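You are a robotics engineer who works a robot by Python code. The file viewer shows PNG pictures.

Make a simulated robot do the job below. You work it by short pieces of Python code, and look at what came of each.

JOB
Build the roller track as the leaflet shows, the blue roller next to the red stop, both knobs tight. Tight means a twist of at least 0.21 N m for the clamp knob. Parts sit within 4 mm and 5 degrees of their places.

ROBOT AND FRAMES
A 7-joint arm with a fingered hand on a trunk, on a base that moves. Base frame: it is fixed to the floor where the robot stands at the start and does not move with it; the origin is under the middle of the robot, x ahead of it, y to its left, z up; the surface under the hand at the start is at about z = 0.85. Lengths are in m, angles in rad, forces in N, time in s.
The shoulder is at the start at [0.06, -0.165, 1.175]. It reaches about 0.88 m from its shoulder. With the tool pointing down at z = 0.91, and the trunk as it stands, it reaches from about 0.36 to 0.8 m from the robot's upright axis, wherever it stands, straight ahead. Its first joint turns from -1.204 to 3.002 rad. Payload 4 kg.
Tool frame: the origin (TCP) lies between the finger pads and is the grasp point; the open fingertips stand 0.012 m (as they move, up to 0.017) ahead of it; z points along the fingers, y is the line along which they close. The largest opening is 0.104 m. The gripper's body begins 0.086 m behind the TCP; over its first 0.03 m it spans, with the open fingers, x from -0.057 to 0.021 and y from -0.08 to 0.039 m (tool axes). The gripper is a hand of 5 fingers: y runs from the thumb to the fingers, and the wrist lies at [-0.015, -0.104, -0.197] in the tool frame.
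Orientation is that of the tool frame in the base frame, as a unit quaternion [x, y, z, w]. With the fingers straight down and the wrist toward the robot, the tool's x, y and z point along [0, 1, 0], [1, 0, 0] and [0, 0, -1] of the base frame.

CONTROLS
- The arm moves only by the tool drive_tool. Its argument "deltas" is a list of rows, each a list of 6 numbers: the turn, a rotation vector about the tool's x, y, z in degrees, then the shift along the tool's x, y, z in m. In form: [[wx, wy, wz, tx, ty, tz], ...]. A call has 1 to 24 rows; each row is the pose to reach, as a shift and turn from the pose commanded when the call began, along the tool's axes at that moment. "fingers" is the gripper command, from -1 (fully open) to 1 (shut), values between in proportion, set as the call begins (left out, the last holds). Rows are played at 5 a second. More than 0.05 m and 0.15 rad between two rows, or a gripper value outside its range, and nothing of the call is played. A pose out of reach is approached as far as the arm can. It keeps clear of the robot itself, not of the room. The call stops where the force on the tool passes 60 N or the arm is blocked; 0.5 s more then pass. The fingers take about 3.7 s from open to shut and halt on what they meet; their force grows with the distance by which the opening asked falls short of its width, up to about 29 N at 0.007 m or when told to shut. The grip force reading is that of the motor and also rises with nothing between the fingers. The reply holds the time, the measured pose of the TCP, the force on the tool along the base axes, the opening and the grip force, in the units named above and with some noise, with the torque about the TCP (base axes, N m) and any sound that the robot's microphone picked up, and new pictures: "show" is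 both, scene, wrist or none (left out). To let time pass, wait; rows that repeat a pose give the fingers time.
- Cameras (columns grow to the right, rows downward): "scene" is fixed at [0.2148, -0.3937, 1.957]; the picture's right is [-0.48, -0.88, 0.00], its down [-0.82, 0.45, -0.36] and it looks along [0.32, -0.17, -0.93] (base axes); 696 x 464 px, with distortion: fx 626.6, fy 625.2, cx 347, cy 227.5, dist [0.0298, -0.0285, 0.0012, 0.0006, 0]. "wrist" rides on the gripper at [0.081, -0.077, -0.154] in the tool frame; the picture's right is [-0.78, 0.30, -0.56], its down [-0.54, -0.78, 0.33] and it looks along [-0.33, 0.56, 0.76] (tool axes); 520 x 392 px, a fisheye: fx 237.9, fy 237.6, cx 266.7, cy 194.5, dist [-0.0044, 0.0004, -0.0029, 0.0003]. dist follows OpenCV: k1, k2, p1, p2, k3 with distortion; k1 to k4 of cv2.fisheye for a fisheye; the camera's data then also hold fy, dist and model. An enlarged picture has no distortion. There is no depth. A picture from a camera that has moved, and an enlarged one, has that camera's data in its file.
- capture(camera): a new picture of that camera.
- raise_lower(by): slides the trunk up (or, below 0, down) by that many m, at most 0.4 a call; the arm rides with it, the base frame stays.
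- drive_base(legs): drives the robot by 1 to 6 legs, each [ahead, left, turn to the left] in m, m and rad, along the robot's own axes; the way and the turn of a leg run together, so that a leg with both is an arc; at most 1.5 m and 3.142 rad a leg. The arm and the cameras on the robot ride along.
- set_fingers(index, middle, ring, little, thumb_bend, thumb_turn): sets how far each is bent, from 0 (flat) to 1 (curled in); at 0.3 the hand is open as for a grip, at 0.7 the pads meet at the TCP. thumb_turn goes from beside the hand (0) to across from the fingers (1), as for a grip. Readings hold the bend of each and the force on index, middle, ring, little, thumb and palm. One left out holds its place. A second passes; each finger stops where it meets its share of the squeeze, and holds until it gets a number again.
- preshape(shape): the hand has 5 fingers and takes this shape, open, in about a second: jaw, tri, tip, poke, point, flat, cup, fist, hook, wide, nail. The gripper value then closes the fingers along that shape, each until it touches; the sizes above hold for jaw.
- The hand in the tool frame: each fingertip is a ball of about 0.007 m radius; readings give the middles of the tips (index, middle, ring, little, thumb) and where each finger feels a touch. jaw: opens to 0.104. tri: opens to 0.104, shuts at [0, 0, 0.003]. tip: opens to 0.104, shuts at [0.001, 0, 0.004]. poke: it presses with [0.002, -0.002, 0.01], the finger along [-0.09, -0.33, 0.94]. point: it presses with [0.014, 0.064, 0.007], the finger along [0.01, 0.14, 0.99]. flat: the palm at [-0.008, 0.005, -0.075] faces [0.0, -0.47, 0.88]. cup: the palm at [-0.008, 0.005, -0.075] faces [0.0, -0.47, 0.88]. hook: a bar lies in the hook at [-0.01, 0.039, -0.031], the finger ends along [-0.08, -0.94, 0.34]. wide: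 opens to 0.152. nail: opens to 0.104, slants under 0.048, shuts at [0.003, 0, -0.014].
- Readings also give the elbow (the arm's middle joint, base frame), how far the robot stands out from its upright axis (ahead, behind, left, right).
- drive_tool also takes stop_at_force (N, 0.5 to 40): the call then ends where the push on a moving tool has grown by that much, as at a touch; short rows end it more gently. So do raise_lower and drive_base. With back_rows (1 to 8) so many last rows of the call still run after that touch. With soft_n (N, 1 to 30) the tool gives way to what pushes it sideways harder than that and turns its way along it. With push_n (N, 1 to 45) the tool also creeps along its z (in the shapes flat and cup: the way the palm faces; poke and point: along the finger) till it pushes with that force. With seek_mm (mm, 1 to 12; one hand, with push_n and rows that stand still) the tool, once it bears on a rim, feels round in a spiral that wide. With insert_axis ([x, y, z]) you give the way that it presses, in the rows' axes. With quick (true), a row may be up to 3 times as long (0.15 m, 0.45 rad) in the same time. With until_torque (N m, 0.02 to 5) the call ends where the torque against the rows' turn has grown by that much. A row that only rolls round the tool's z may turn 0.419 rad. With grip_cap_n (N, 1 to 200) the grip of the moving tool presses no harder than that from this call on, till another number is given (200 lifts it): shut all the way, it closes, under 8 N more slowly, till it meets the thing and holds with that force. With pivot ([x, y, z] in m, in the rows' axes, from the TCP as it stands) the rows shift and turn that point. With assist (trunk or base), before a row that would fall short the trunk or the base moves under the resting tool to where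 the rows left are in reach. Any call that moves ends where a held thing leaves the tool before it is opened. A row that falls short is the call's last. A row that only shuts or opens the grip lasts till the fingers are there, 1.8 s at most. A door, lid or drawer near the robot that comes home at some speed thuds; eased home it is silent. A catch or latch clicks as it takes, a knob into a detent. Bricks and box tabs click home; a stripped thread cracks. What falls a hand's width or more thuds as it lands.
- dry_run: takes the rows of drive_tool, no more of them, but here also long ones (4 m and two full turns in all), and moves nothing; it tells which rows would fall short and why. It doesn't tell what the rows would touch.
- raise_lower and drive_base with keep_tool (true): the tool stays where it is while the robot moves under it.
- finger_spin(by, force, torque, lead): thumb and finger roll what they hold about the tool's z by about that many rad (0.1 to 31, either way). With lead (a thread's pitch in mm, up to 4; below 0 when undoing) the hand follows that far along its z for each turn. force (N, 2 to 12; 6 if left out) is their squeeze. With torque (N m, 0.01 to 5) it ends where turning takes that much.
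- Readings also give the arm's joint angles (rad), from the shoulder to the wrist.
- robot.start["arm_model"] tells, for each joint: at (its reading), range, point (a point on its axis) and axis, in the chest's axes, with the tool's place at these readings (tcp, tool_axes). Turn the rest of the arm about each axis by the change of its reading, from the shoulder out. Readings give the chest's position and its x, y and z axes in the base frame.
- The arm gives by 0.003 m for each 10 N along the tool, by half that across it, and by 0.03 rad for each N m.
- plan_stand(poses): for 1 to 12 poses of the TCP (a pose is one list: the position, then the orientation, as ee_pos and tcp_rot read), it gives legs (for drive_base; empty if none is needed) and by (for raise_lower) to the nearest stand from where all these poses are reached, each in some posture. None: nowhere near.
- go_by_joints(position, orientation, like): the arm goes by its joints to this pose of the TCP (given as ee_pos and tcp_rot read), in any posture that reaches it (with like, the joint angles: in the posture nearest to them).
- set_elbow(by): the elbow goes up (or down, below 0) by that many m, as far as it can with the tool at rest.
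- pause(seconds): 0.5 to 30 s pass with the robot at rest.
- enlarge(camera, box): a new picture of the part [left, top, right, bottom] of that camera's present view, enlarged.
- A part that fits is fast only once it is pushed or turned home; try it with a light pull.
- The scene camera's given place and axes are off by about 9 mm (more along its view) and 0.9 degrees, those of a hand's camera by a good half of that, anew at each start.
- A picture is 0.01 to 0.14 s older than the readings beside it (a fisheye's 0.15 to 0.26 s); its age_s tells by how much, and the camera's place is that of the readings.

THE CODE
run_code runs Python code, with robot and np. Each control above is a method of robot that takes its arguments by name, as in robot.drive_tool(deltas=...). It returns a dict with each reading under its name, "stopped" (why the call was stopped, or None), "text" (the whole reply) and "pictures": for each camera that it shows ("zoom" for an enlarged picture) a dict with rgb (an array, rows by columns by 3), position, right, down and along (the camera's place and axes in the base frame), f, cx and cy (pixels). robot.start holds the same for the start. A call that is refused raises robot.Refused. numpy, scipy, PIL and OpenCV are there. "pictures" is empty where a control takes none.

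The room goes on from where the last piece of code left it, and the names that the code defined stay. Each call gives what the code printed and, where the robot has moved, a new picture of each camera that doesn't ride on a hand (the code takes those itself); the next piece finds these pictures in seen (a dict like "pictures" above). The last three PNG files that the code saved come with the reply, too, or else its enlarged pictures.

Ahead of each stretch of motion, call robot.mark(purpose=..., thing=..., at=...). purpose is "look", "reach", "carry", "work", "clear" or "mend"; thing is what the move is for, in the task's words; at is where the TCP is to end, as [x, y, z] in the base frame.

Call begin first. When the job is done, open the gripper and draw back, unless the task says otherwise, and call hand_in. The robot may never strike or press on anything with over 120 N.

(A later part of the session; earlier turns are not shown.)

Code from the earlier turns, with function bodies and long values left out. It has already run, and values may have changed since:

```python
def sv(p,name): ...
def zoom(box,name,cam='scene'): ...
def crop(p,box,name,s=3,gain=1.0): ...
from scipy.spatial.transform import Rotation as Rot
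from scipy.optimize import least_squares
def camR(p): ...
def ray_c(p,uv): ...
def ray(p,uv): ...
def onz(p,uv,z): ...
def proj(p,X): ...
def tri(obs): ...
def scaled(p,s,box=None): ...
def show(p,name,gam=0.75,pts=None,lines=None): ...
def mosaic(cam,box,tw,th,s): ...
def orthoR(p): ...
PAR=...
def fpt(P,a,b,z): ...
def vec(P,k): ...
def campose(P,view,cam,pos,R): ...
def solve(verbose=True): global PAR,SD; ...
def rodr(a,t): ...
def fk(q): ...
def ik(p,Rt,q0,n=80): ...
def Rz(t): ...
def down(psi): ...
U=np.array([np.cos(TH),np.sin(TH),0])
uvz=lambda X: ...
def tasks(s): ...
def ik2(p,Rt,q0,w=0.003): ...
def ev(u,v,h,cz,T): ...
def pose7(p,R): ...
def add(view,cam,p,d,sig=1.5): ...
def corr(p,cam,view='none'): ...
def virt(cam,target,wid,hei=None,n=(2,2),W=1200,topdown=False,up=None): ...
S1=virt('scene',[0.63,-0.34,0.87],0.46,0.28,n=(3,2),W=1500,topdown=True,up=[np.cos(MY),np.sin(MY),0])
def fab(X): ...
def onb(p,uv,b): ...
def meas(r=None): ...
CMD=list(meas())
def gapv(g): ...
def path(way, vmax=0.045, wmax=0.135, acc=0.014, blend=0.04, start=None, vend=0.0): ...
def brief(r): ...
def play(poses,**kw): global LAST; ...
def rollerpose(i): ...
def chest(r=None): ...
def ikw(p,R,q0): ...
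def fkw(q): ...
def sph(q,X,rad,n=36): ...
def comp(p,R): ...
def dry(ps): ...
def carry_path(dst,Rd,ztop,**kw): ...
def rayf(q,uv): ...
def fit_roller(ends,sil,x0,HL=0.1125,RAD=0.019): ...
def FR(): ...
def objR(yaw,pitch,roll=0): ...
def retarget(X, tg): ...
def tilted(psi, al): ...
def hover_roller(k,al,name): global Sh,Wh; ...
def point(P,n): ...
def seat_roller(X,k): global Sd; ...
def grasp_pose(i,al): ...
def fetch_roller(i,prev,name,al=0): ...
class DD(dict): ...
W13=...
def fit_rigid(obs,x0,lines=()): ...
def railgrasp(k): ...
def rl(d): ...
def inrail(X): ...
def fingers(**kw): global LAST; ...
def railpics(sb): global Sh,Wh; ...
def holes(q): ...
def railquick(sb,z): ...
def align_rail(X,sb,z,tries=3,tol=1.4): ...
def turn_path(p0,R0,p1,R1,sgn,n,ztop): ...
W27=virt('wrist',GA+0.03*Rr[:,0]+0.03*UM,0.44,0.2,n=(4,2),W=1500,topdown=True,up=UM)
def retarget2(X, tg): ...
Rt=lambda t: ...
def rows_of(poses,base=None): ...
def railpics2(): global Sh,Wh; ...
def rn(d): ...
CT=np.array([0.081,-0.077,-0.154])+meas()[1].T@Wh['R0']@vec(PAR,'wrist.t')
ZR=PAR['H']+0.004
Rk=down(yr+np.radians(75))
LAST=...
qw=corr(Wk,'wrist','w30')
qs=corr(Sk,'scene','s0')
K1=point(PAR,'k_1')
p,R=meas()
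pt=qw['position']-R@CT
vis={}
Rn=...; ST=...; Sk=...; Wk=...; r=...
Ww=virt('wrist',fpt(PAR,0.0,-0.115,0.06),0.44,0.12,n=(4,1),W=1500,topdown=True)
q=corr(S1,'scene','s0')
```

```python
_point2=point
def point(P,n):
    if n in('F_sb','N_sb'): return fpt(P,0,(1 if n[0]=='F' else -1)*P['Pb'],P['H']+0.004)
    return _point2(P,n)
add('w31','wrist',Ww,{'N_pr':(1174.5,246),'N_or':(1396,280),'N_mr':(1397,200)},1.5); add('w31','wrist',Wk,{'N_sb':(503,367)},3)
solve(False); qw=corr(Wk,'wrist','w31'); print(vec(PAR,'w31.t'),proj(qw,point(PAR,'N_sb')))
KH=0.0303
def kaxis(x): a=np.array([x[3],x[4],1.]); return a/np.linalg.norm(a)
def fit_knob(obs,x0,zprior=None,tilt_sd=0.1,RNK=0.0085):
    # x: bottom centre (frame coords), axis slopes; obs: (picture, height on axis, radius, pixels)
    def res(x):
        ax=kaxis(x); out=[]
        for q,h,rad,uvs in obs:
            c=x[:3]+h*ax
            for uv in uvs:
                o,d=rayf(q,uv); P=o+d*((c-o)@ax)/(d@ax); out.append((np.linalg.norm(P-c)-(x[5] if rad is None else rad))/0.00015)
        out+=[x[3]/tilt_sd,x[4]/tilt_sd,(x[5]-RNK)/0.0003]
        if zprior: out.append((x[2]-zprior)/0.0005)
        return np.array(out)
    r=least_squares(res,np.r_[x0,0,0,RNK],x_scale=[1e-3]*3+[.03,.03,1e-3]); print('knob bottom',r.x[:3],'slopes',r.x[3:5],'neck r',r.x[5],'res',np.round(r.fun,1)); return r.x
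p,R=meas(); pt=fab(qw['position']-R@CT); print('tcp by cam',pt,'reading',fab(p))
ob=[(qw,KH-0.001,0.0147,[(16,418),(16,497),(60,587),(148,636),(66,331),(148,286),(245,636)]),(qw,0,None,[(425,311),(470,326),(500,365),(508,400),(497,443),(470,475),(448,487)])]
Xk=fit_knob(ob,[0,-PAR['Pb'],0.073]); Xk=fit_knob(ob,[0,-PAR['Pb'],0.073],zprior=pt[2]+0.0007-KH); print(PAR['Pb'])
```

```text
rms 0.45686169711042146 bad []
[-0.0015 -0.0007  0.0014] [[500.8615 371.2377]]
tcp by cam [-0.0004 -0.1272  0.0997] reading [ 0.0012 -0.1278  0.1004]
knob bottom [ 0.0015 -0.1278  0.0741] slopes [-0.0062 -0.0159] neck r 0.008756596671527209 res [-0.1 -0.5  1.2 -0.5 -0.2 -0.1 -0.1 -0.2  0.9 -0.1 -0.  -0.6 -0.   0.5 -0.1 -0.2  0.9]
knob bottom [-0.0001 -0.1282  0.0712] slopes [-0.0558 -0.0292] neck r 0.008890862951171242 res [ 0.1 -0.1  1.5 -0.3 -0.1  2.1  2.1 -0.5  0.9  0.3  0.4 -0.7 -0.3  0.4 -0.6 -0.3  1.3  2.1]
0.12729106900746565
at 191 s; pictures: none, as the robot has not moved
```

```python
p0,R0=CMD; dd=FR()@np.array([0.0005,0.0008,0]); Rc=comp(p0,Rn)[1]; zh=meas()[0][2]
r=play([(p0+dd-[0,0,d],Rc) for d in(0.0015,0.003,0.0045,0.0055,0.0065,0.0075,0.0085,0.0095,0.0105,0.0115,0.0125)],stop_at_force=3); print(r['fingertips'],'sank',zh-meas()[0][2],fab(meas()[0]))
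Wk=virt('wrist',ST,0.1,0.08,n=(1,1),W=1000,topdown=True); show(Wk,'a.png',0.55)
```

```text
t 192.9 pos [ 0.3723 -0.7573  0.9476] cmd-meas [0. 0. 0.] [0. 0. 0.] F [0.2, -0.8, 1.0] M [0.01, 0.0, -0.05] gap 0.0243 gf 7.9 ff [6.8, 0.1, 0.0, 0.0, 6.9, 0.0] q [1.433, 1.335, -1.948, 1.66, 2.033, -1.45, -2.267] STOP: stopped in row 9: the force on the tool changed by as much as was asked; the commanded pose now lies on the row's line, as far along as the tool got
    ['touch: [[0.0001, 0.0158, 0.0055], -, -, -, [0.0008, -0.0131, 0.0038]]', "joints allow a turn about the tool's z of: [1.745, -1.396]", "stopped in row 9: the force on the tool changed by as much as was asked; the commanded pose now lies on the row's line, as far along as the tool got"]
[[0.0, 0.0194, 0.0038], [-0.0087, -0.0025, -0.0579], [-0.0251, -0.004, -0.064], [-0.0369, -0.0056, -0.0699], [0.0012, -0.019, 0.0035]] sank 0.005700000000000038 [ 0.0012 -0.1267  0.0947]
at 193 s; pictures: scene, a.png
```

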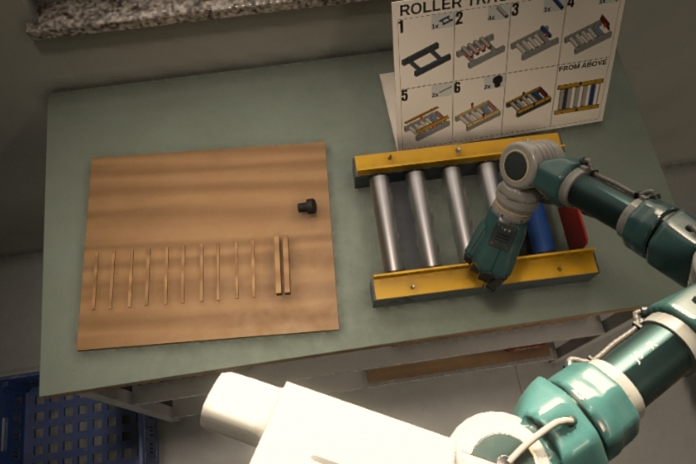

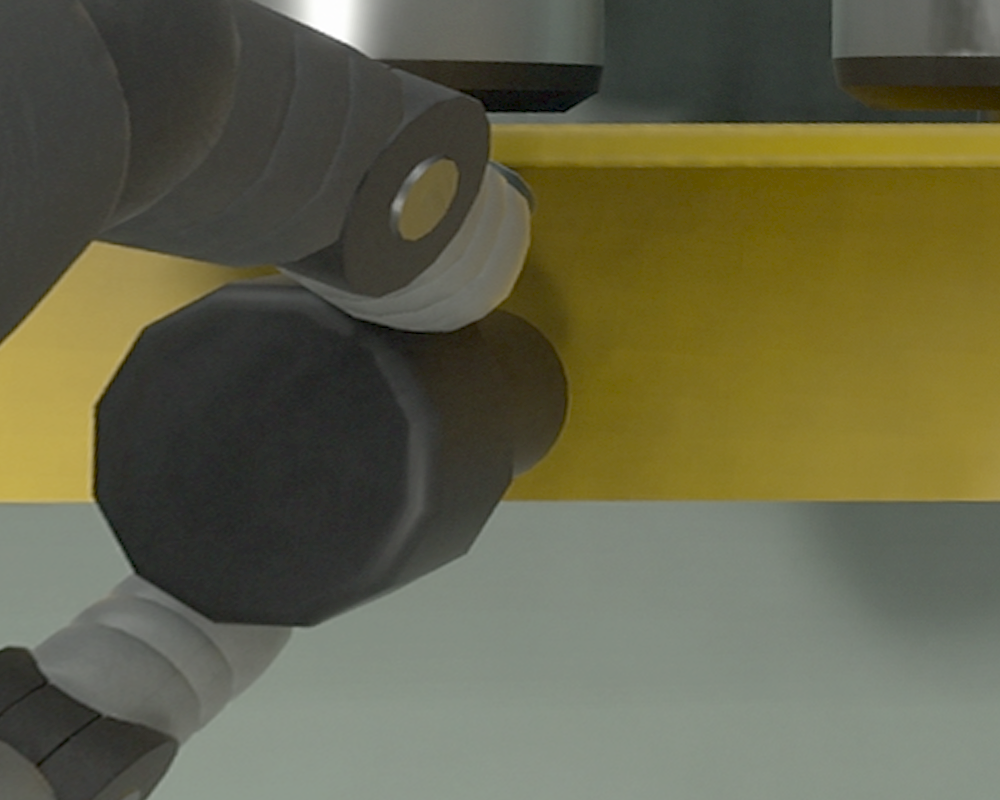

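```python
CMD[:]=[p0+dd-[0,0,0.0057],Rc]
def roll_rows(ang,step=0.3):
    n=int(np.ceil(abs(ang)/step))+1; s=np.r_[0.5,np.ones(n-2),0.5]; s=np.cumsum(s)/s.sum()
    return [(CMD[0].copy(),Rz(-ang*t)@CMD[1]) for t in s]
for a in(100,120,180,215): print(a,end=' '); dry(roll_rows(np.radians(a)))
```

```text
100 every row is in reach
120 every row is in reach
180 every row is in reach
215 every row is in reach
at 193 s; pictures: scene
```

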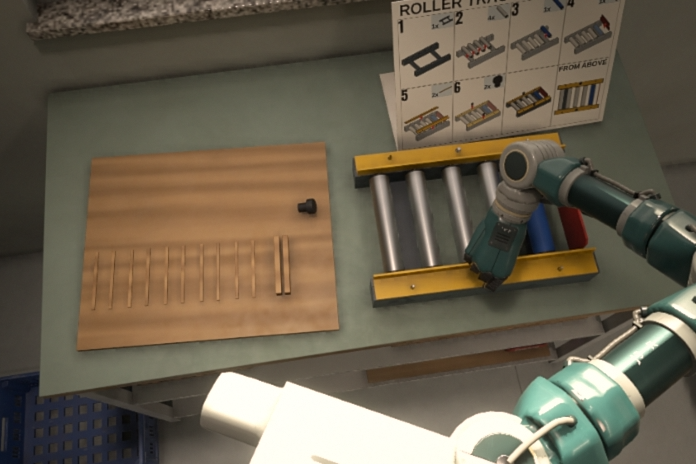

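```python
robot.mark(purpose='work',thing='first knob',at=[float(x) for x in CMD[0]-[0,0,0.007]])
z0=meas()[0][2]
r=play(roll_rows(np.radians(100),0.18),push_n=3,until_torque=0.15); print(r['fingertips'],'sank',z0-meas()[0][2],fab(meas()[0]))
Wk=virt('wrist',ST,0.1,0.08,n=(1,1),W=1000,topdown=True); show(Wk,'a.png',0.55)
Sk=virt('scene',ST+[0,0,0.02],0.1,0.08,n=(1,1),W=800,topdown=True); show(Sk,'b.png',0.55)
```

```text
t 195.6 pos [ 0.3708 -0.7566  0.9434] cmd-meas [ 0.0018 -0.0003  0.0038] [-0.0045 -0.0016  0.0013] F [-1.0, 1.6, 1.3] M [0.03, -0.01, 0.02] gap 0.0269 gf 7.8 ff [5.6, 0.0, 0.0, 0.0, 5.8, 0.0] q [1.169, 1.758, -1.847, 2.014, 1.925, -0.396, -0.867] STOP: None
    ['touch: [[0.0008, 0.015, 0.0041], -, -, -, [0.0009, -0.0138, 0.0027]]', "joints allow a turn about the tool's z of: [0.0, -2.967]"]
[[0.0005, 0.0204, 0.0034], [-0.0087, -0.0025, -0.0579], [-0.0251, -0.004, -0.064], [-0.0369, -0.0056, -0.0699], [0.0001, -0.0192, 0.0031]] sank 0.0041999999999999815 [ 0.0011 -0.1284  0.0905]
at 196 s; pictures: scene, a.png, b.png
```

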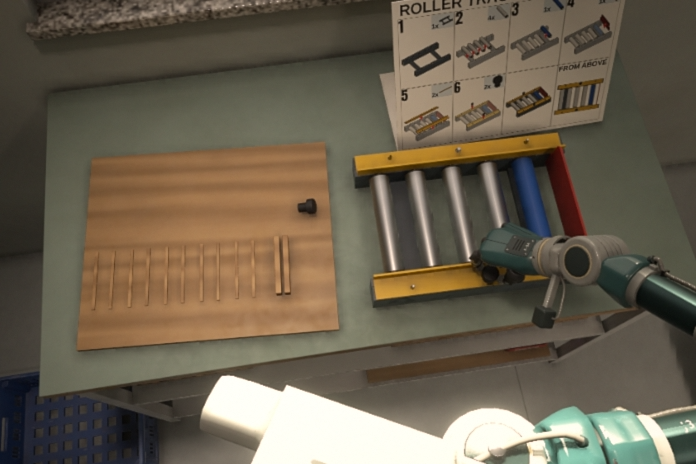

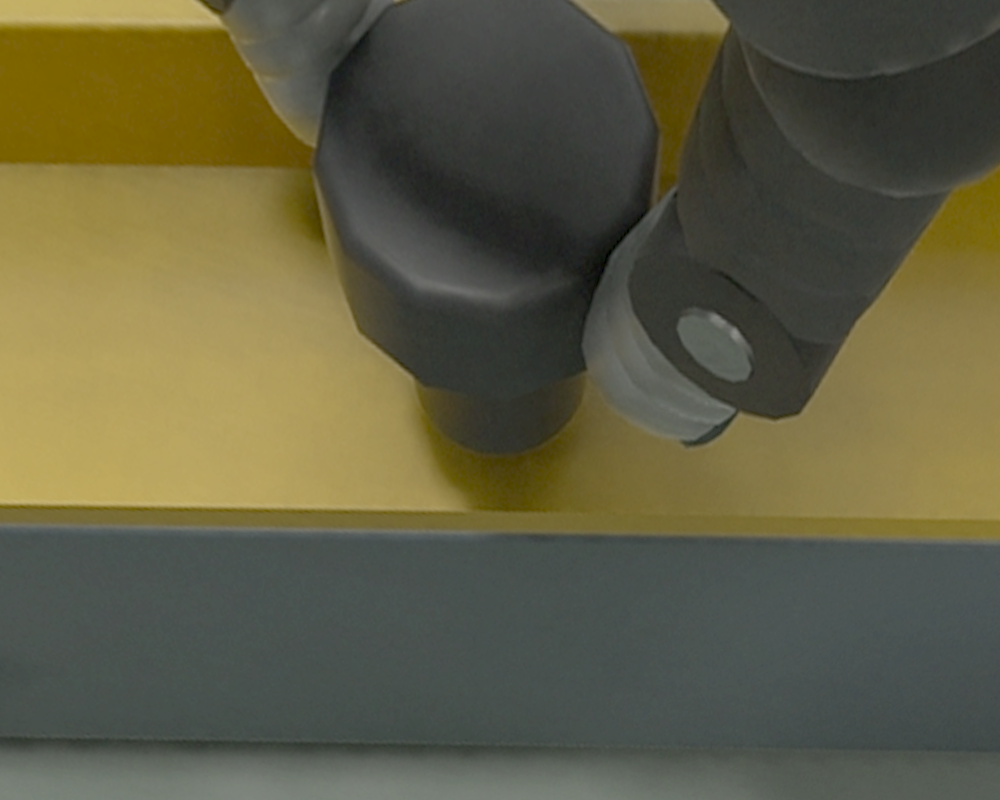

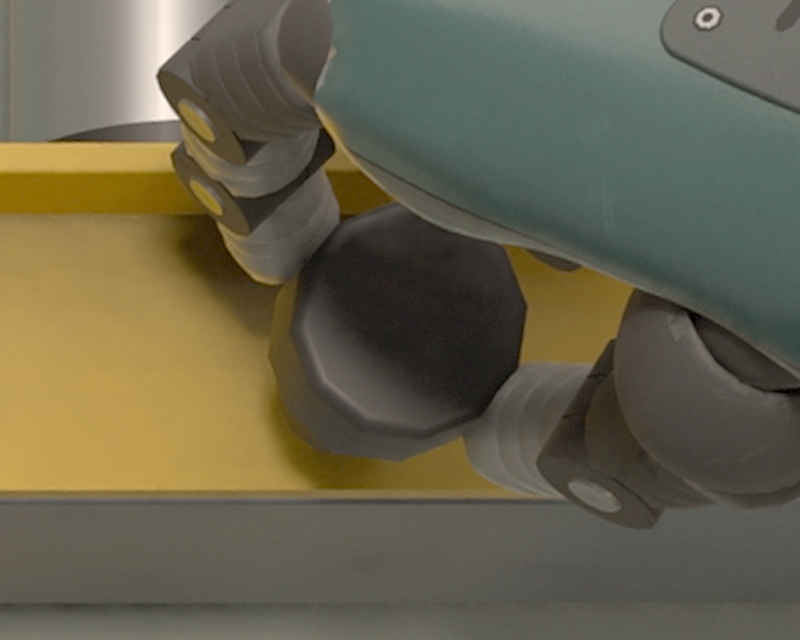

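```python
qs=corr(Sk,'scene','s0'); qw=corr(Wk,'wrist')
def onaxis(q,uv,sb):
    o,d=rayf(q,uv); t=((np.array([0,sb*PAR['Pb']])-o[:2])@d[:2])/(d[:2]@d[:2]); return o+d*t
print(onaxis(qs,(410,318),-1),onaxis(qw,(487,135),-1),onaxis(qw,(501,370),-1),fab(onz(qw,(500,512),PAR['Z0']+ZR)),fab(tri([(qs,(410,318)),(qw,(487,135))])[0]))
CMD[0]=CMD[0].copy(); CMD[0][2]=meas()[0][2]-0.0005
p0,R0=CMD; z0=meas()[0][2]
r=play([(p0+[0,0,d],R0) for d in(0.001,0.002,0.003,0.003,0.003,0.003)]); print(r['fingertips'],'rose',meas()[0][2]-z0)
Sk2=virt('scene',ST+[0,0,0.02],0.1,0.08,n=(1,1),W=800,topdown=True); show(Sk2,'b.png',0.55)
Wk2=virt('wrist',ST+0.012*U,0.1,0.08,n=(1,1),W=1000,topdown=True); show(Wk2,'a.png',0.55)
```

```text
[-0.0001 -0.1272  0.0929] [-0.0002 -0.1273  0.0959] [-0.0004 -0.1273  0.0641] [-0.0007 -0.1379  0.0572] [-0.0005 -0.1278  0.096 ]
t 196.9 pos [ 0.3706 -0.7582  0.9448] cmd-meas [0.002  0.0013 0.0011] [-0.0028 -0.0026 -0.0005] F [-0.8, -1.1, -3.6] M [-0.02, 0.0, 0.02] gap 0.0248 gf 7.3 ff [5.8, 0.0, 0.1, 0.0, 6.4, 0.1] q [1.168, 1.759, -1.84, 2.021, 1.913, -0.401, -0.857] STOP: None
    ['mean force: [-0.17, 0.02, -2.81]', 'touch: [[0.0009, 0.0156, 0.0036], -, -, -, [0.0009, -0.013, 0.0043]]', "joints allow a turn about the tool's z of: [0.0, -2.967]"]
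[[0.0009, 0.0196, 0.004], [-0.0087, -0.0025, -0.0579], [-0.0251, -0.004, -0.064], [-0.0369, -0.0056, -0.0699], [0.0001, -0.0192, 0.0031]] rose 0.0013999999999999568
at 197 s; pictures: scene, b.png, a.png
```

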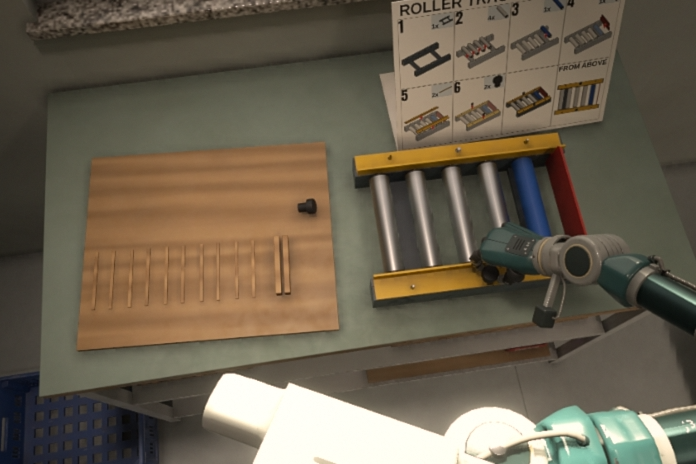

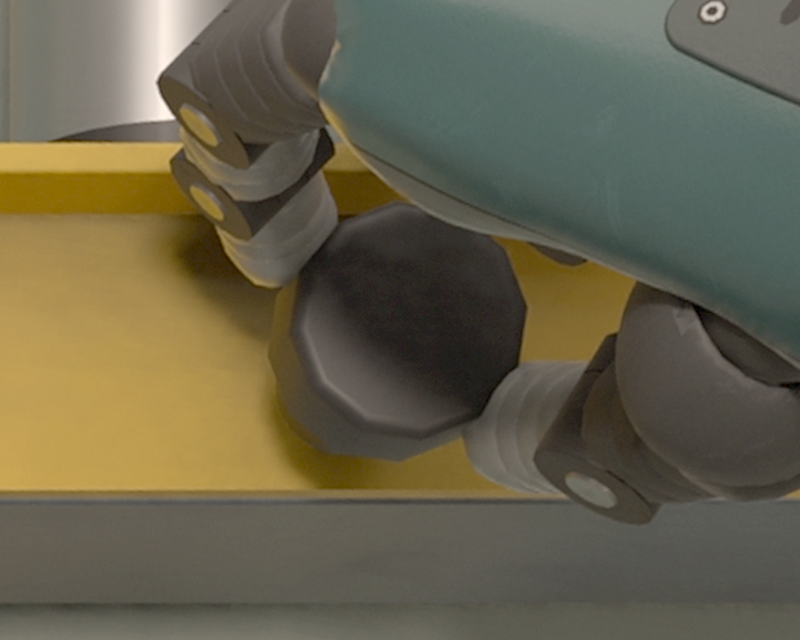

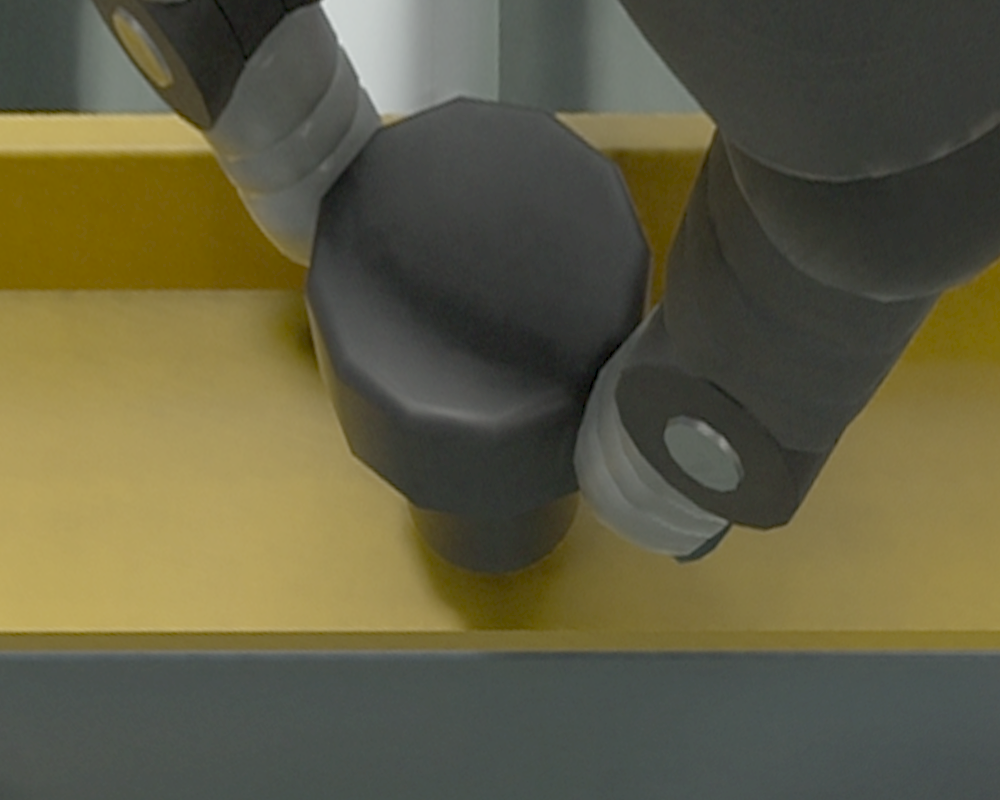

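```python
r=play([(p0+[0,0,0.0005],R0)])
r=robot.finger_spin(by=6.28,force=6,torque=0.3,lead=1.25); LAST=r; print(r['text'])
def knobpics(sb):
    global Sk2,Wk2
    c=fpt(PAR,0,sb*PAR['Pb'],PAR['H']+PAR['Hs'])
    Sk2=virt('scene',c+[0,0,0.02],0.1,0.08,n=(1,1),W=800,topdown=True); show(Sk2,'b.png',0.55)
    Wk2=virt('wrist',c+0.012*U,0.1,0.08,n=(1,1),W=1000,topdown=True); show(Wk2,'a.png',0.55)
knobpics(-1)
```

```text
t 198.1 pos [ 0.3729 -0.7583  0.9441] cmd-meas [-0.0003  0.0014 -0.0007] [-0.0017 -0.0009 -0.0005] F [-2.2, -0.3, 1.9] M [0.01, -0.02, 0.06] gap 0.0248 gf 7.3 ff [3.0, 0.0, 0.0, 0.1, 5.4, 0.0] q [1.168, 1.754, -1.84, 2.014, 1.918, -0.4, -0.86] STOP: None
    ['touch: [[0.001, 0.0148, 0.0034], -, -, -, [0.0017, -0.0145, 0.0035]]', "joints allow a turn about the tool's z of: [0.0, -2.967]"]
time: 218.6
ee_pos: [0.3741, -0.7583, 0.9424]
tcp_rot: [0.513, 0.859, 0.0, -0.004]
force: [0.6, -0.6, -0.4]
moment: [0.01, -0.01, 0.01]
finger_gap: 0.0318
gripper_force: 0.1
shape: tip
bend: [0.58, 0.95, 0.98, 0.98, 0.61, 1.0]
finger forces: [0.0, 0.0, 0.0, 0.1, 0.0, 0.1]
fingertips: [[0.0064, 0.0236, 0.0038], [-0.0092, -0.0033, -0.0504], [-0.0254, -0.0058, -0.0588], [-0.0362, -0.0065, -0.0651], [-0.007, -0.0232, 0.0023]]
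joint angles: [1.166, 1.749, -1.843, 2.011, 1.918, -0.394, -0.86]
elbow: [0.0327, -0.8287, 1.3372]
trunk travel left (down, up): [-0.818, 0.092]
robot x, y, heading: [0.114, -0.3309, -0.212]
stands out: [0.395, 0.24, 0.24, 0.57]
chest position: [0.1193, -0.3386, 1.3244]
chest axes: [[0.9783, -0.2074, -0.0007], [0.2074, 0.9783, 0.0041], [-0.0002, -0.0041, 1.0]]
fingers rolled: 6.266
strokes: 10
at 219 s; pictures: scene, b.png, a.png
```

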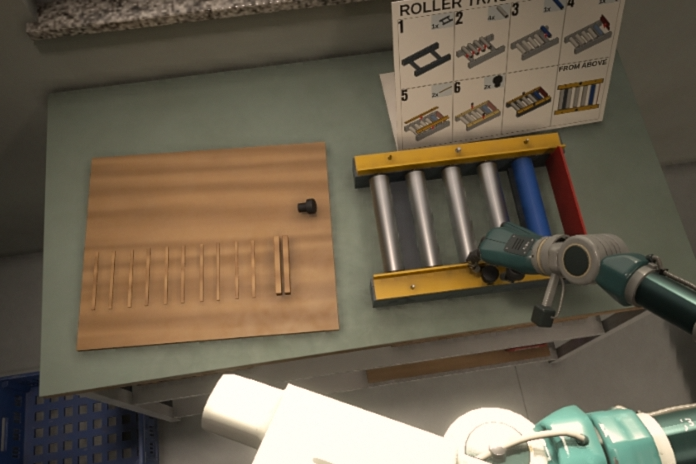

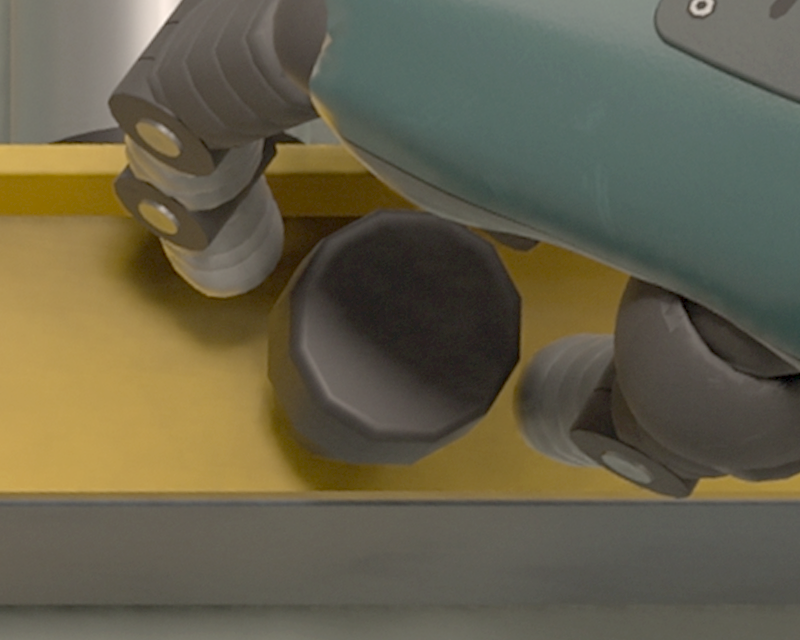

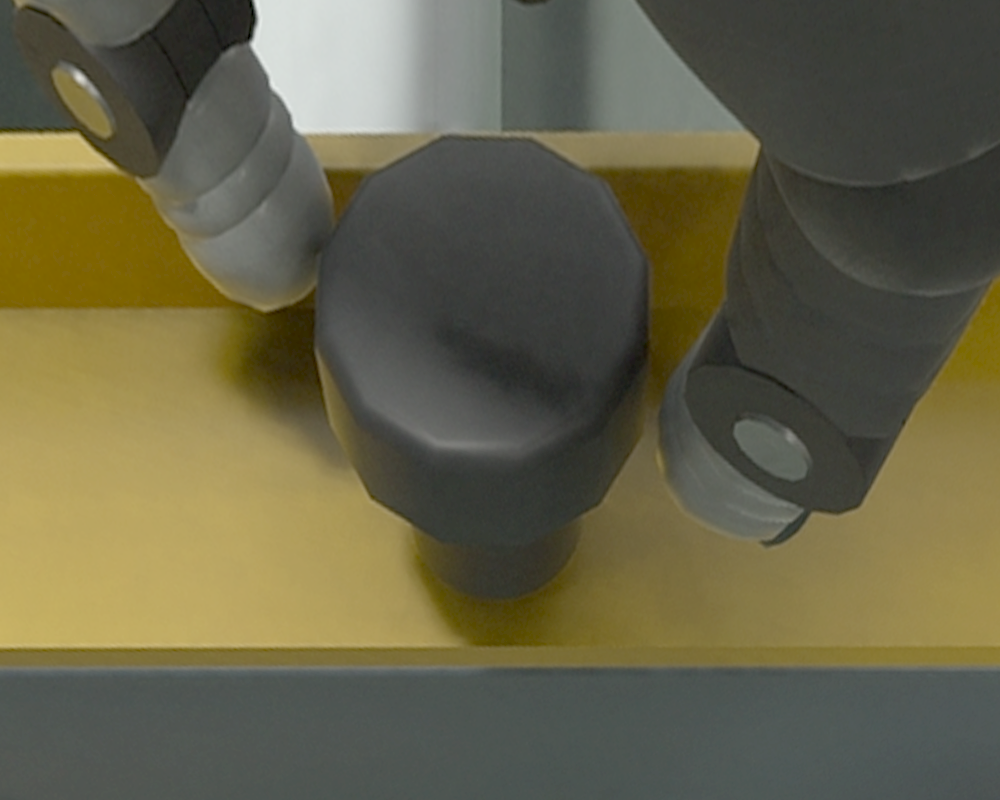

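```python
print(onaxis(corr(Sk2,'scene','s0'),(406,325),-1))
r=robot.finger_spin(by=25,force=6,torque=0.3,lead=1.4); LAST=r; print(r['text'])
knobpics(-1)
```

```text
[-0.0001 -0.1272  0.0906]
time: 289.9
ee_pos: [0.3685, -0.7615, 0.9309]
tcp_rot: [0.363, 0.932, -0.002, 0.008]
force: [0.5, 0.6, 0.0]
mean force: [0.17, -0.09, -0.65]
moment: [0.03, 0.01, -0.02]
finger_gap: 0.0347
gripper_force: 0.3
shape: tip
bend: [0.55, 0.94, 0.96, 0.97, 0.57, 1.0]
finger forces: [0.1, 0.1, 0.1, 0.1, 0.0, 0.0]
fingertips: [[0.0001, 0.025, 0.004], [-0.0088, -0.004, -0.0484], [-0.0246, -0.0056, -0.0581], [-0.0377, -0.0078, -0.0627], [0.0, -0.025, 0.003]]
joint angles: [0.864, 1.679, -1.564, 1.888, 2.271, -0.56, -1.452]
elbow: [0.0598, -0.8371, 1.3318]
trunk travel left (down, up): [-0.818, 0.092]
robot x, y, heading: [0.114, -0.3309, -0.212]
stands out: [0.398, 0.24, 0.24, 0.568]
chest position: [0.1195, -0.3386, 1.3244]
chest axes: [[0.9783, -0.2072, -0.0009], [0.2072, 0.9783, 0.0041], [0.0, -0.0042, 1.0]]
fingers rolled: 14.277
strokes: 21
at 290 s; pictures: scene, b.png, a.png
```

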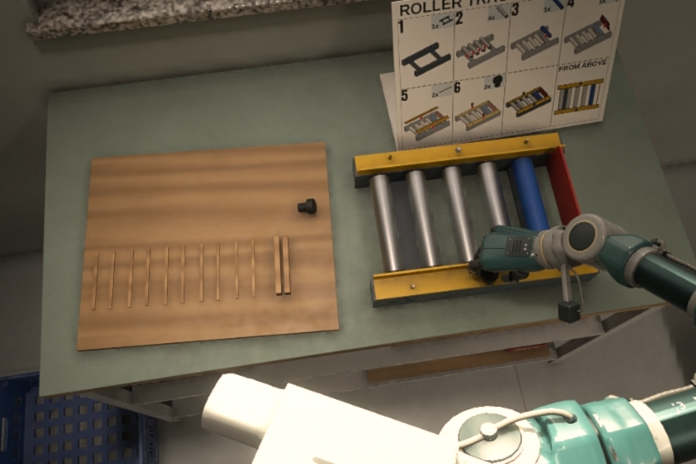

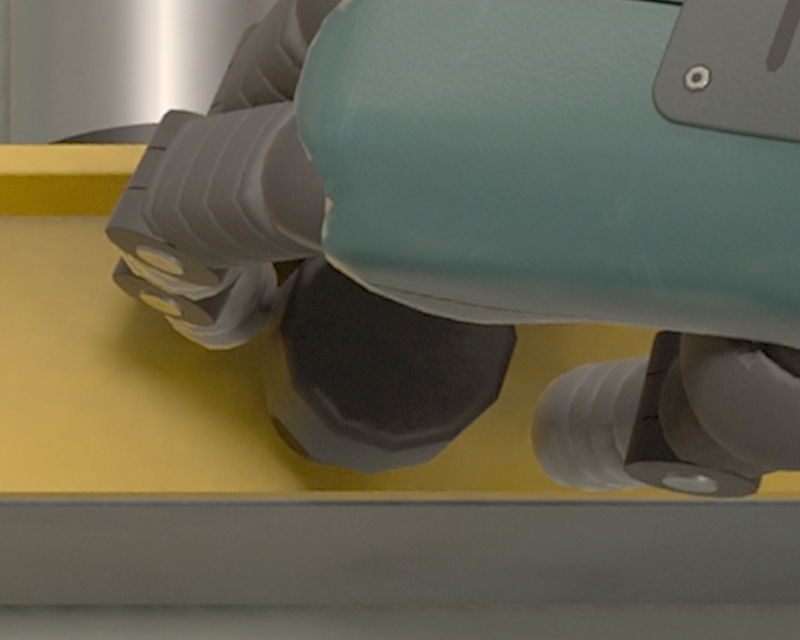

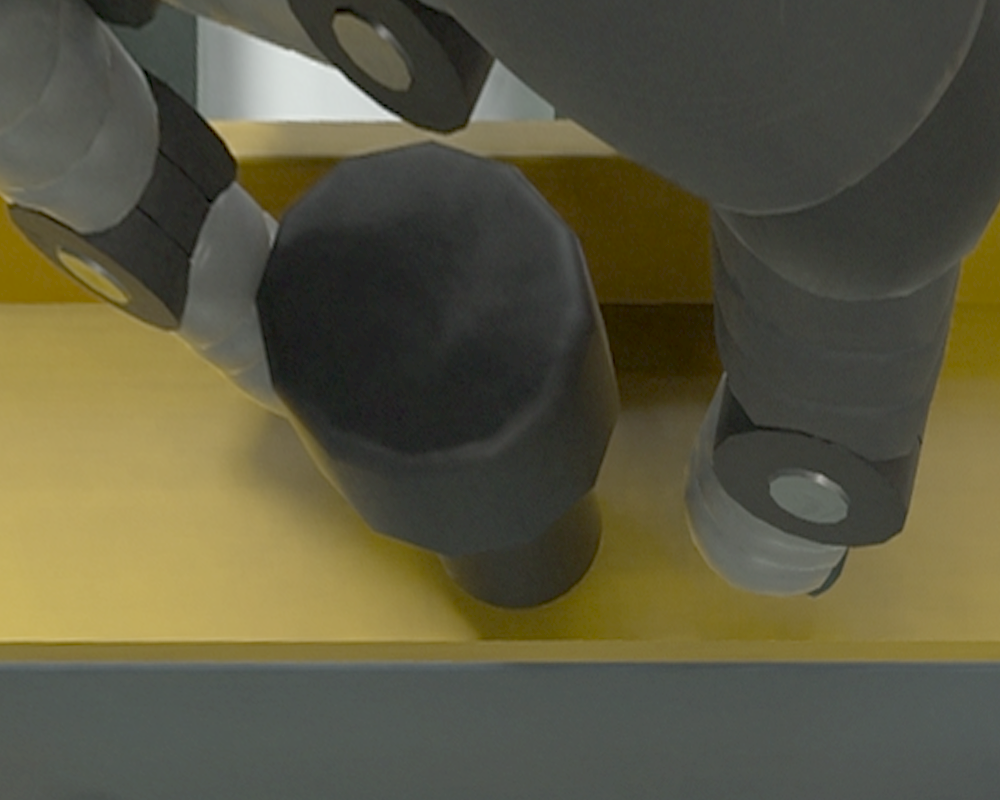

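```python
print({k:v for k,v in r.items() if k not in('text','pictures')})
qs=corr(Sk2,'scene','s0'); qw=corr(Wk2,'wrist'); p,R=meas()
print(onaxis(qs,(398,335),-1),onaxis(qw,(424,305),-1),onaxis(qw,(521,526),-1),fab(onz(qw,(500,640),PAR['Z0']+ZR)),'tcp',fab(qw['position']-R@CT),fab(p))
```

```text
{'stopped': None, 'time': 289.9, 'ee_pos': [0.3685, -0.7615, 0.9309], 'tcp_rot': [0.363, 0.932, -0.002, 0.008], 'force': [0.5, 0.6, 0.0], 'mean force': [0.17, -0.09, -0.65], 'moment': [0.03, 0.01, -0.02], 'finger_gap': 0.0347, 'gripper_force': 0.3, 'shape': 'tip', 'bend': [0.55, 0.94, 0.96, 0.97, 0.57, 1.0], 'finger forces': [0.1, 0.1, 0.1, 0.1, 0.0, 0.0], 'fingertips': [[0.0001, 0.025, 0.004], [-0.0088, -0.004, -0.0484], [-0.0246, -0.0056, -0.0581], [-0.0377, -0.0078, -0.0627], [0.0, -0.025, 0.003]], 'joint angles': [0.864, 1.679, -1.564, 1.888, 2.271, -0.56, -1.452], 'elbow': [0.0598, -0.8371, 1.3318], 'trunk travel left (down, up)': [-0.818, 0.092], 'robot x, y, heading': [0.114, -0.3309, -0.212], 'stands out': [0.398, 0.24, 0.24, 0.568], 'chest position': [0.1195, -0.3386, 1.3244], 'chest axes': [[0.9783, -0.2072, -0.0009], [0.2072, 0.9783, 0.0041], [0.0, -0.0042, 1.0]], 'fingers rolled': 14.277, 'strokes': 21}
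[ 0.0001 -0.1274  0.0865] [ 0.0007 -0.127   0.0889] [ 0.0008 -0.127   0.0585] [-0.0018 -0.1382  0.0572] tcp [ 0.0052 -0.1259  0.0771] [ 0.0065 -0.1287  0.078 ]
at 290 s; pictures: none, as the robot has not moved
```

```python
CMD[:]=meas(); tc=fab(qw['position']-R@CT)+[-0.0007,-0.0013,0]
Pk=CMD[0]+FR()@(np.array([0,-PAR['Pb'],0.0845])-tc); Rk=down(PAR['fyaw']+np.radians(102))
ps=path([(Pk,Rk)],wmax=0.14,acc=0.02)
if dry(ps):
    r=play(ps+ps[-1:],fingers=gapv(0.04))
    knobpics(-1); qw=corr(Wk2,'wrist'); p,R=meas(); print(fab(qw['position']-R@CT),fab(p))
```

```text
every row is in reach
t 292.0 pos [ 0.3719 -0.7568  0.939 ] cmd-meas [-0.0018 -0.0005 -0.0007] [ 0.0038 -0.0023  0.0012] F [-0.2, 0.2, -0.1] M [-0.01, 0.0, 0.02] gap 0.0391 gf 0.2 ff [0.0, 0.0, 0.0, 0.0, 0.0, 0.1] q [0.915, 1.545, -1.477, 1.745, 2.196, -1.03, -1.78] STOP: None
    ["joints allow a turn about the tool's z of: [0.873, -2.094]"]
[-0.0009 -0.1259  0.0847] [ 0.0008 -0.1273  0.0861]
at 292 s; pictures: scene, b.png, a.png
```

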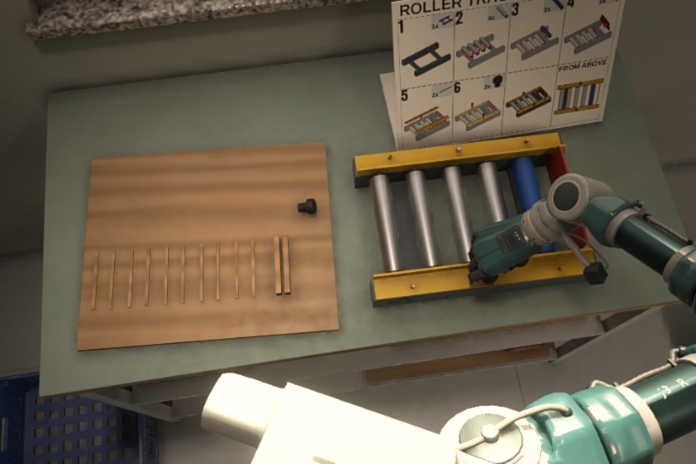

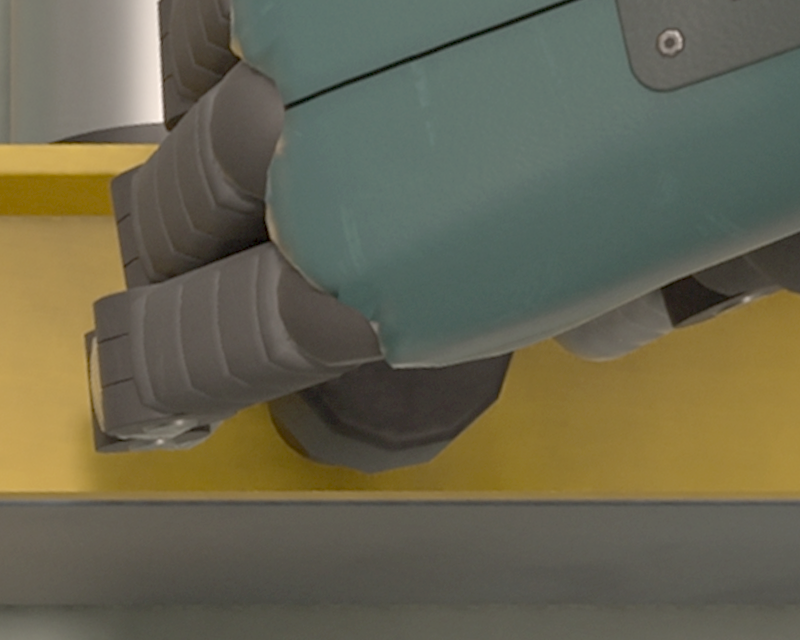

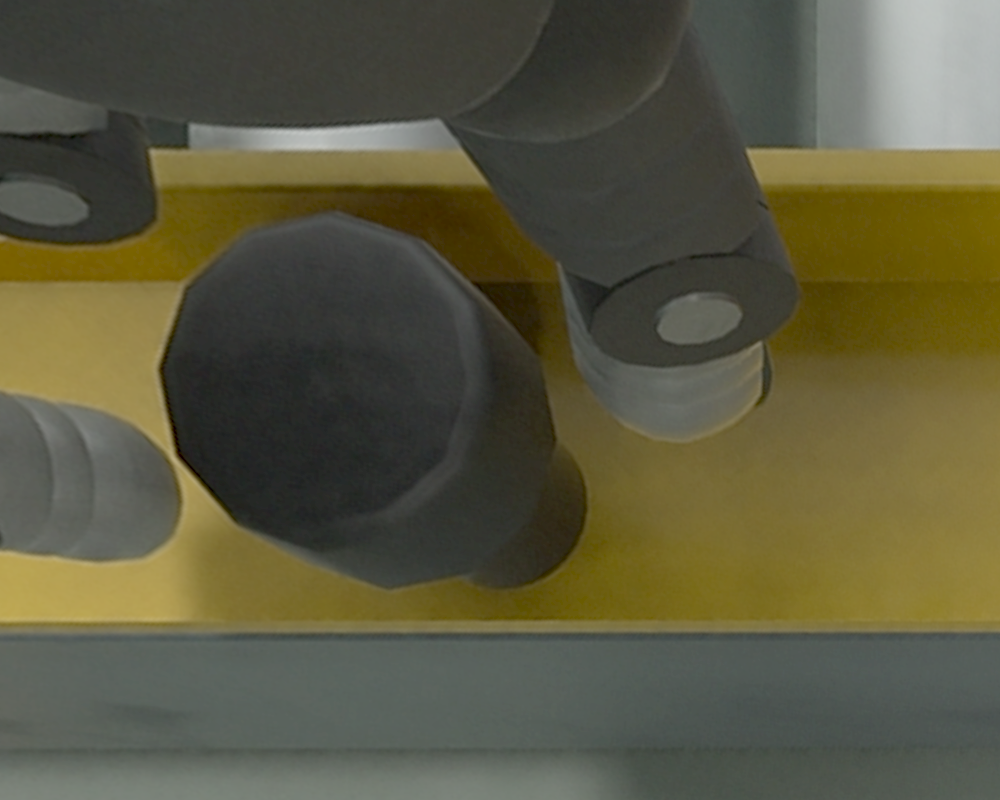

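```python
r=play([tuple(CMD)]*2,fingers=1,grip_cap_n=26); print(r['fingertips'])
if r['finger forces'][0]>10:
    p0,R0=CMD
    r=play([(p0,Rz(-0.035*k)@R0) for k in range(1,13)],until_torque=0.3); print(r['fingertips'],'turned',Rot.from_matrix(meas()[1]@R0.T).as_rotvec())
knobpics(-1)
```

```text
t 293.7 pos [ 0.3721 -0.7564  0.939 ] cmd-meas [-0.002  -0.0009 -0.0007] [ 0.0018 -0.0022  0.0034] F [1.3, 0.7, -0.6] M [-0.04, 0.0, -0.03] gap 0.0203 gf 26.2 ff [24.6, 0.0, 0.0, 0.0, 23.4, 0.0] q [0.915, 1.545, -1.477, 1.745, 2.197, -1.028, -1.782] STOP: None
    ['mean force: [0.49, 0.62, 0.0]', 'touch: [[0.0002, 0.0143, 0.004], -, -, -, [-0.0005, -0.0155, 0.0032]]', "joints allow a turn about the tool's z of: [0.873, -2.094]"]
[[-0.0008, 0.0179, 0.0041], [-0.0096, -0.0036, -0.0538], [-0.0248, -0.0065, -0.0621], [-0.0365, -0.0082, -0.0677], [-0.0002, -0.0204, 0.0029]]
t 297.2 pos [ 0.3711 -0.7561  0.9385] cmd-meas [0. 0. 0.] [0. 0. 0.] F [-0.5, 0.5, -0.7] M [0.06, 0.01, 0.31] gap 0.0198 gf 25.9 ff [26.4, 0.0, 0.0, 0.0, 26.1, 0.0] q [0.871, 1.62, -1.491, 1.819, 2.253, -0.808, -1.602] STOP: stopped in row 10: the torque grew by the amount asked; the commanded pose is now the measured one
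    ['touch: [[0.0008, 0.0139, 0.004], -, -, -, [-0.0024, -0.0147, 0.0034]]', "joints allow a turn about the tool's z of: [0.698, -2.443]", 'stopped in row 10: the torque grew by the amount asked; the commanded pose is now the measured one']
[[0.002, 0.018, 0.0039], [-0.0092, -0.0025, -0.0589], [-0.0246, -0.004, -0.0664], [-0.037, -0.0056, -0.0712], [-0.0033, -0.0193, 0.0016]] turned [ 0.0028  0.0098 -0.3032]
at 297 s; pictures: scene, b.png, a.png
```

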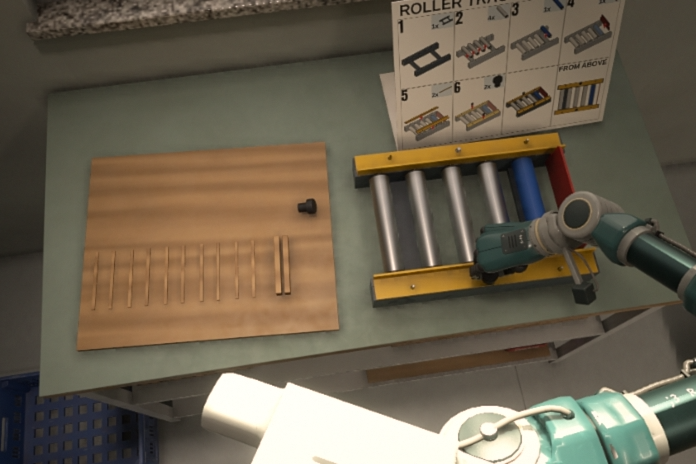

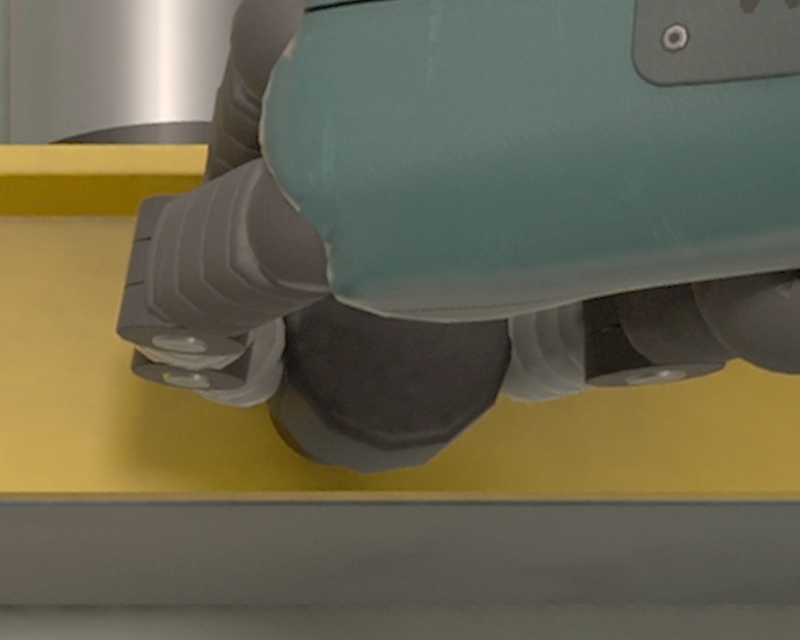

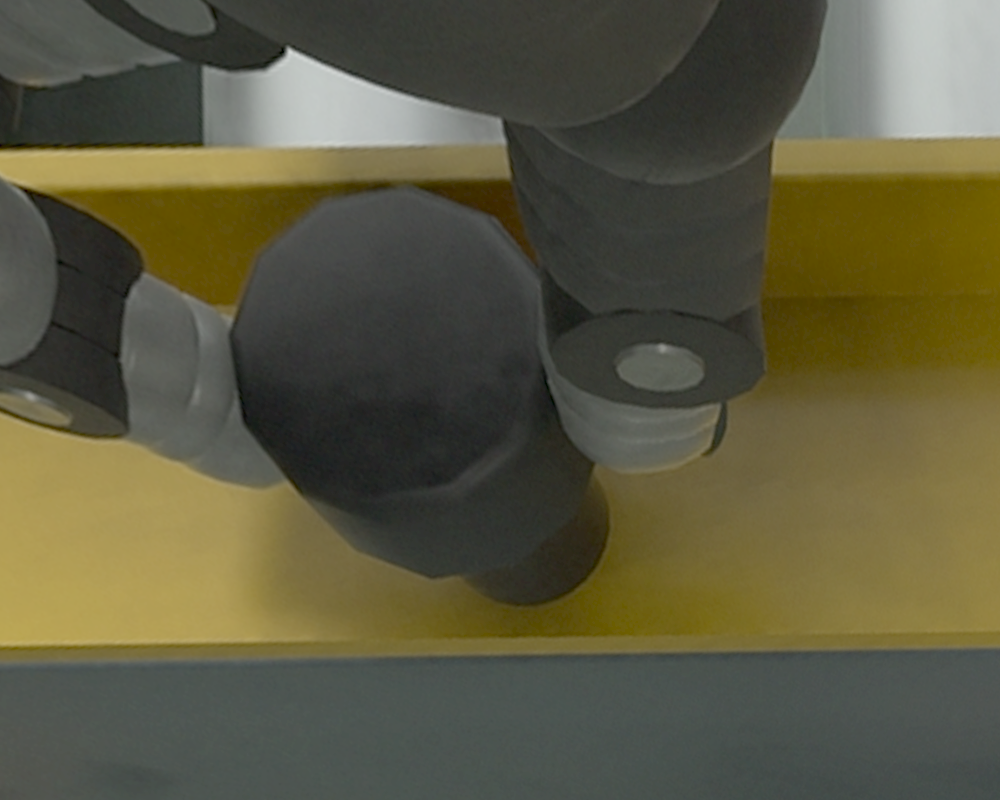

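```python
r=robot.pause(seconds=0.5); LAST=r; brief(r)
St=virt('scene',[0.657,-0.553,0.872],0.07,0.06,n=(1,1),W=980,topdown=True); show(St,'a.png',0.5)
Wt=scaled(W27,5,(1350,480,1500,640)); show(Wt,'b.png',0.5)
```

```text
t 297.7 pos [ 0.3714 -0.7561  0.9385] cmd-meas [-0.0003  0.      0.    ] [0. 0. 0.] F [0.8, -0.3, 0.0] M [0.03, 0.03, 0.3] gap 0.0198 gf 26.2 ff [26.0, 0.0, 0.0, 0.0, 26.0, 0.2] q [0.871, 1.62, -1.491, 1.819, 2.251, -0.808, -1.6] STOP: None
    ['mean force: [0.31, 0.15, -0.02]', 'touch: [[0.0011, 0.0141, 0.0041], -, -, -, [-0.0026, -0.016, 0.0025]]']
at 298 s; pictures: scene, a.png, b.png
```

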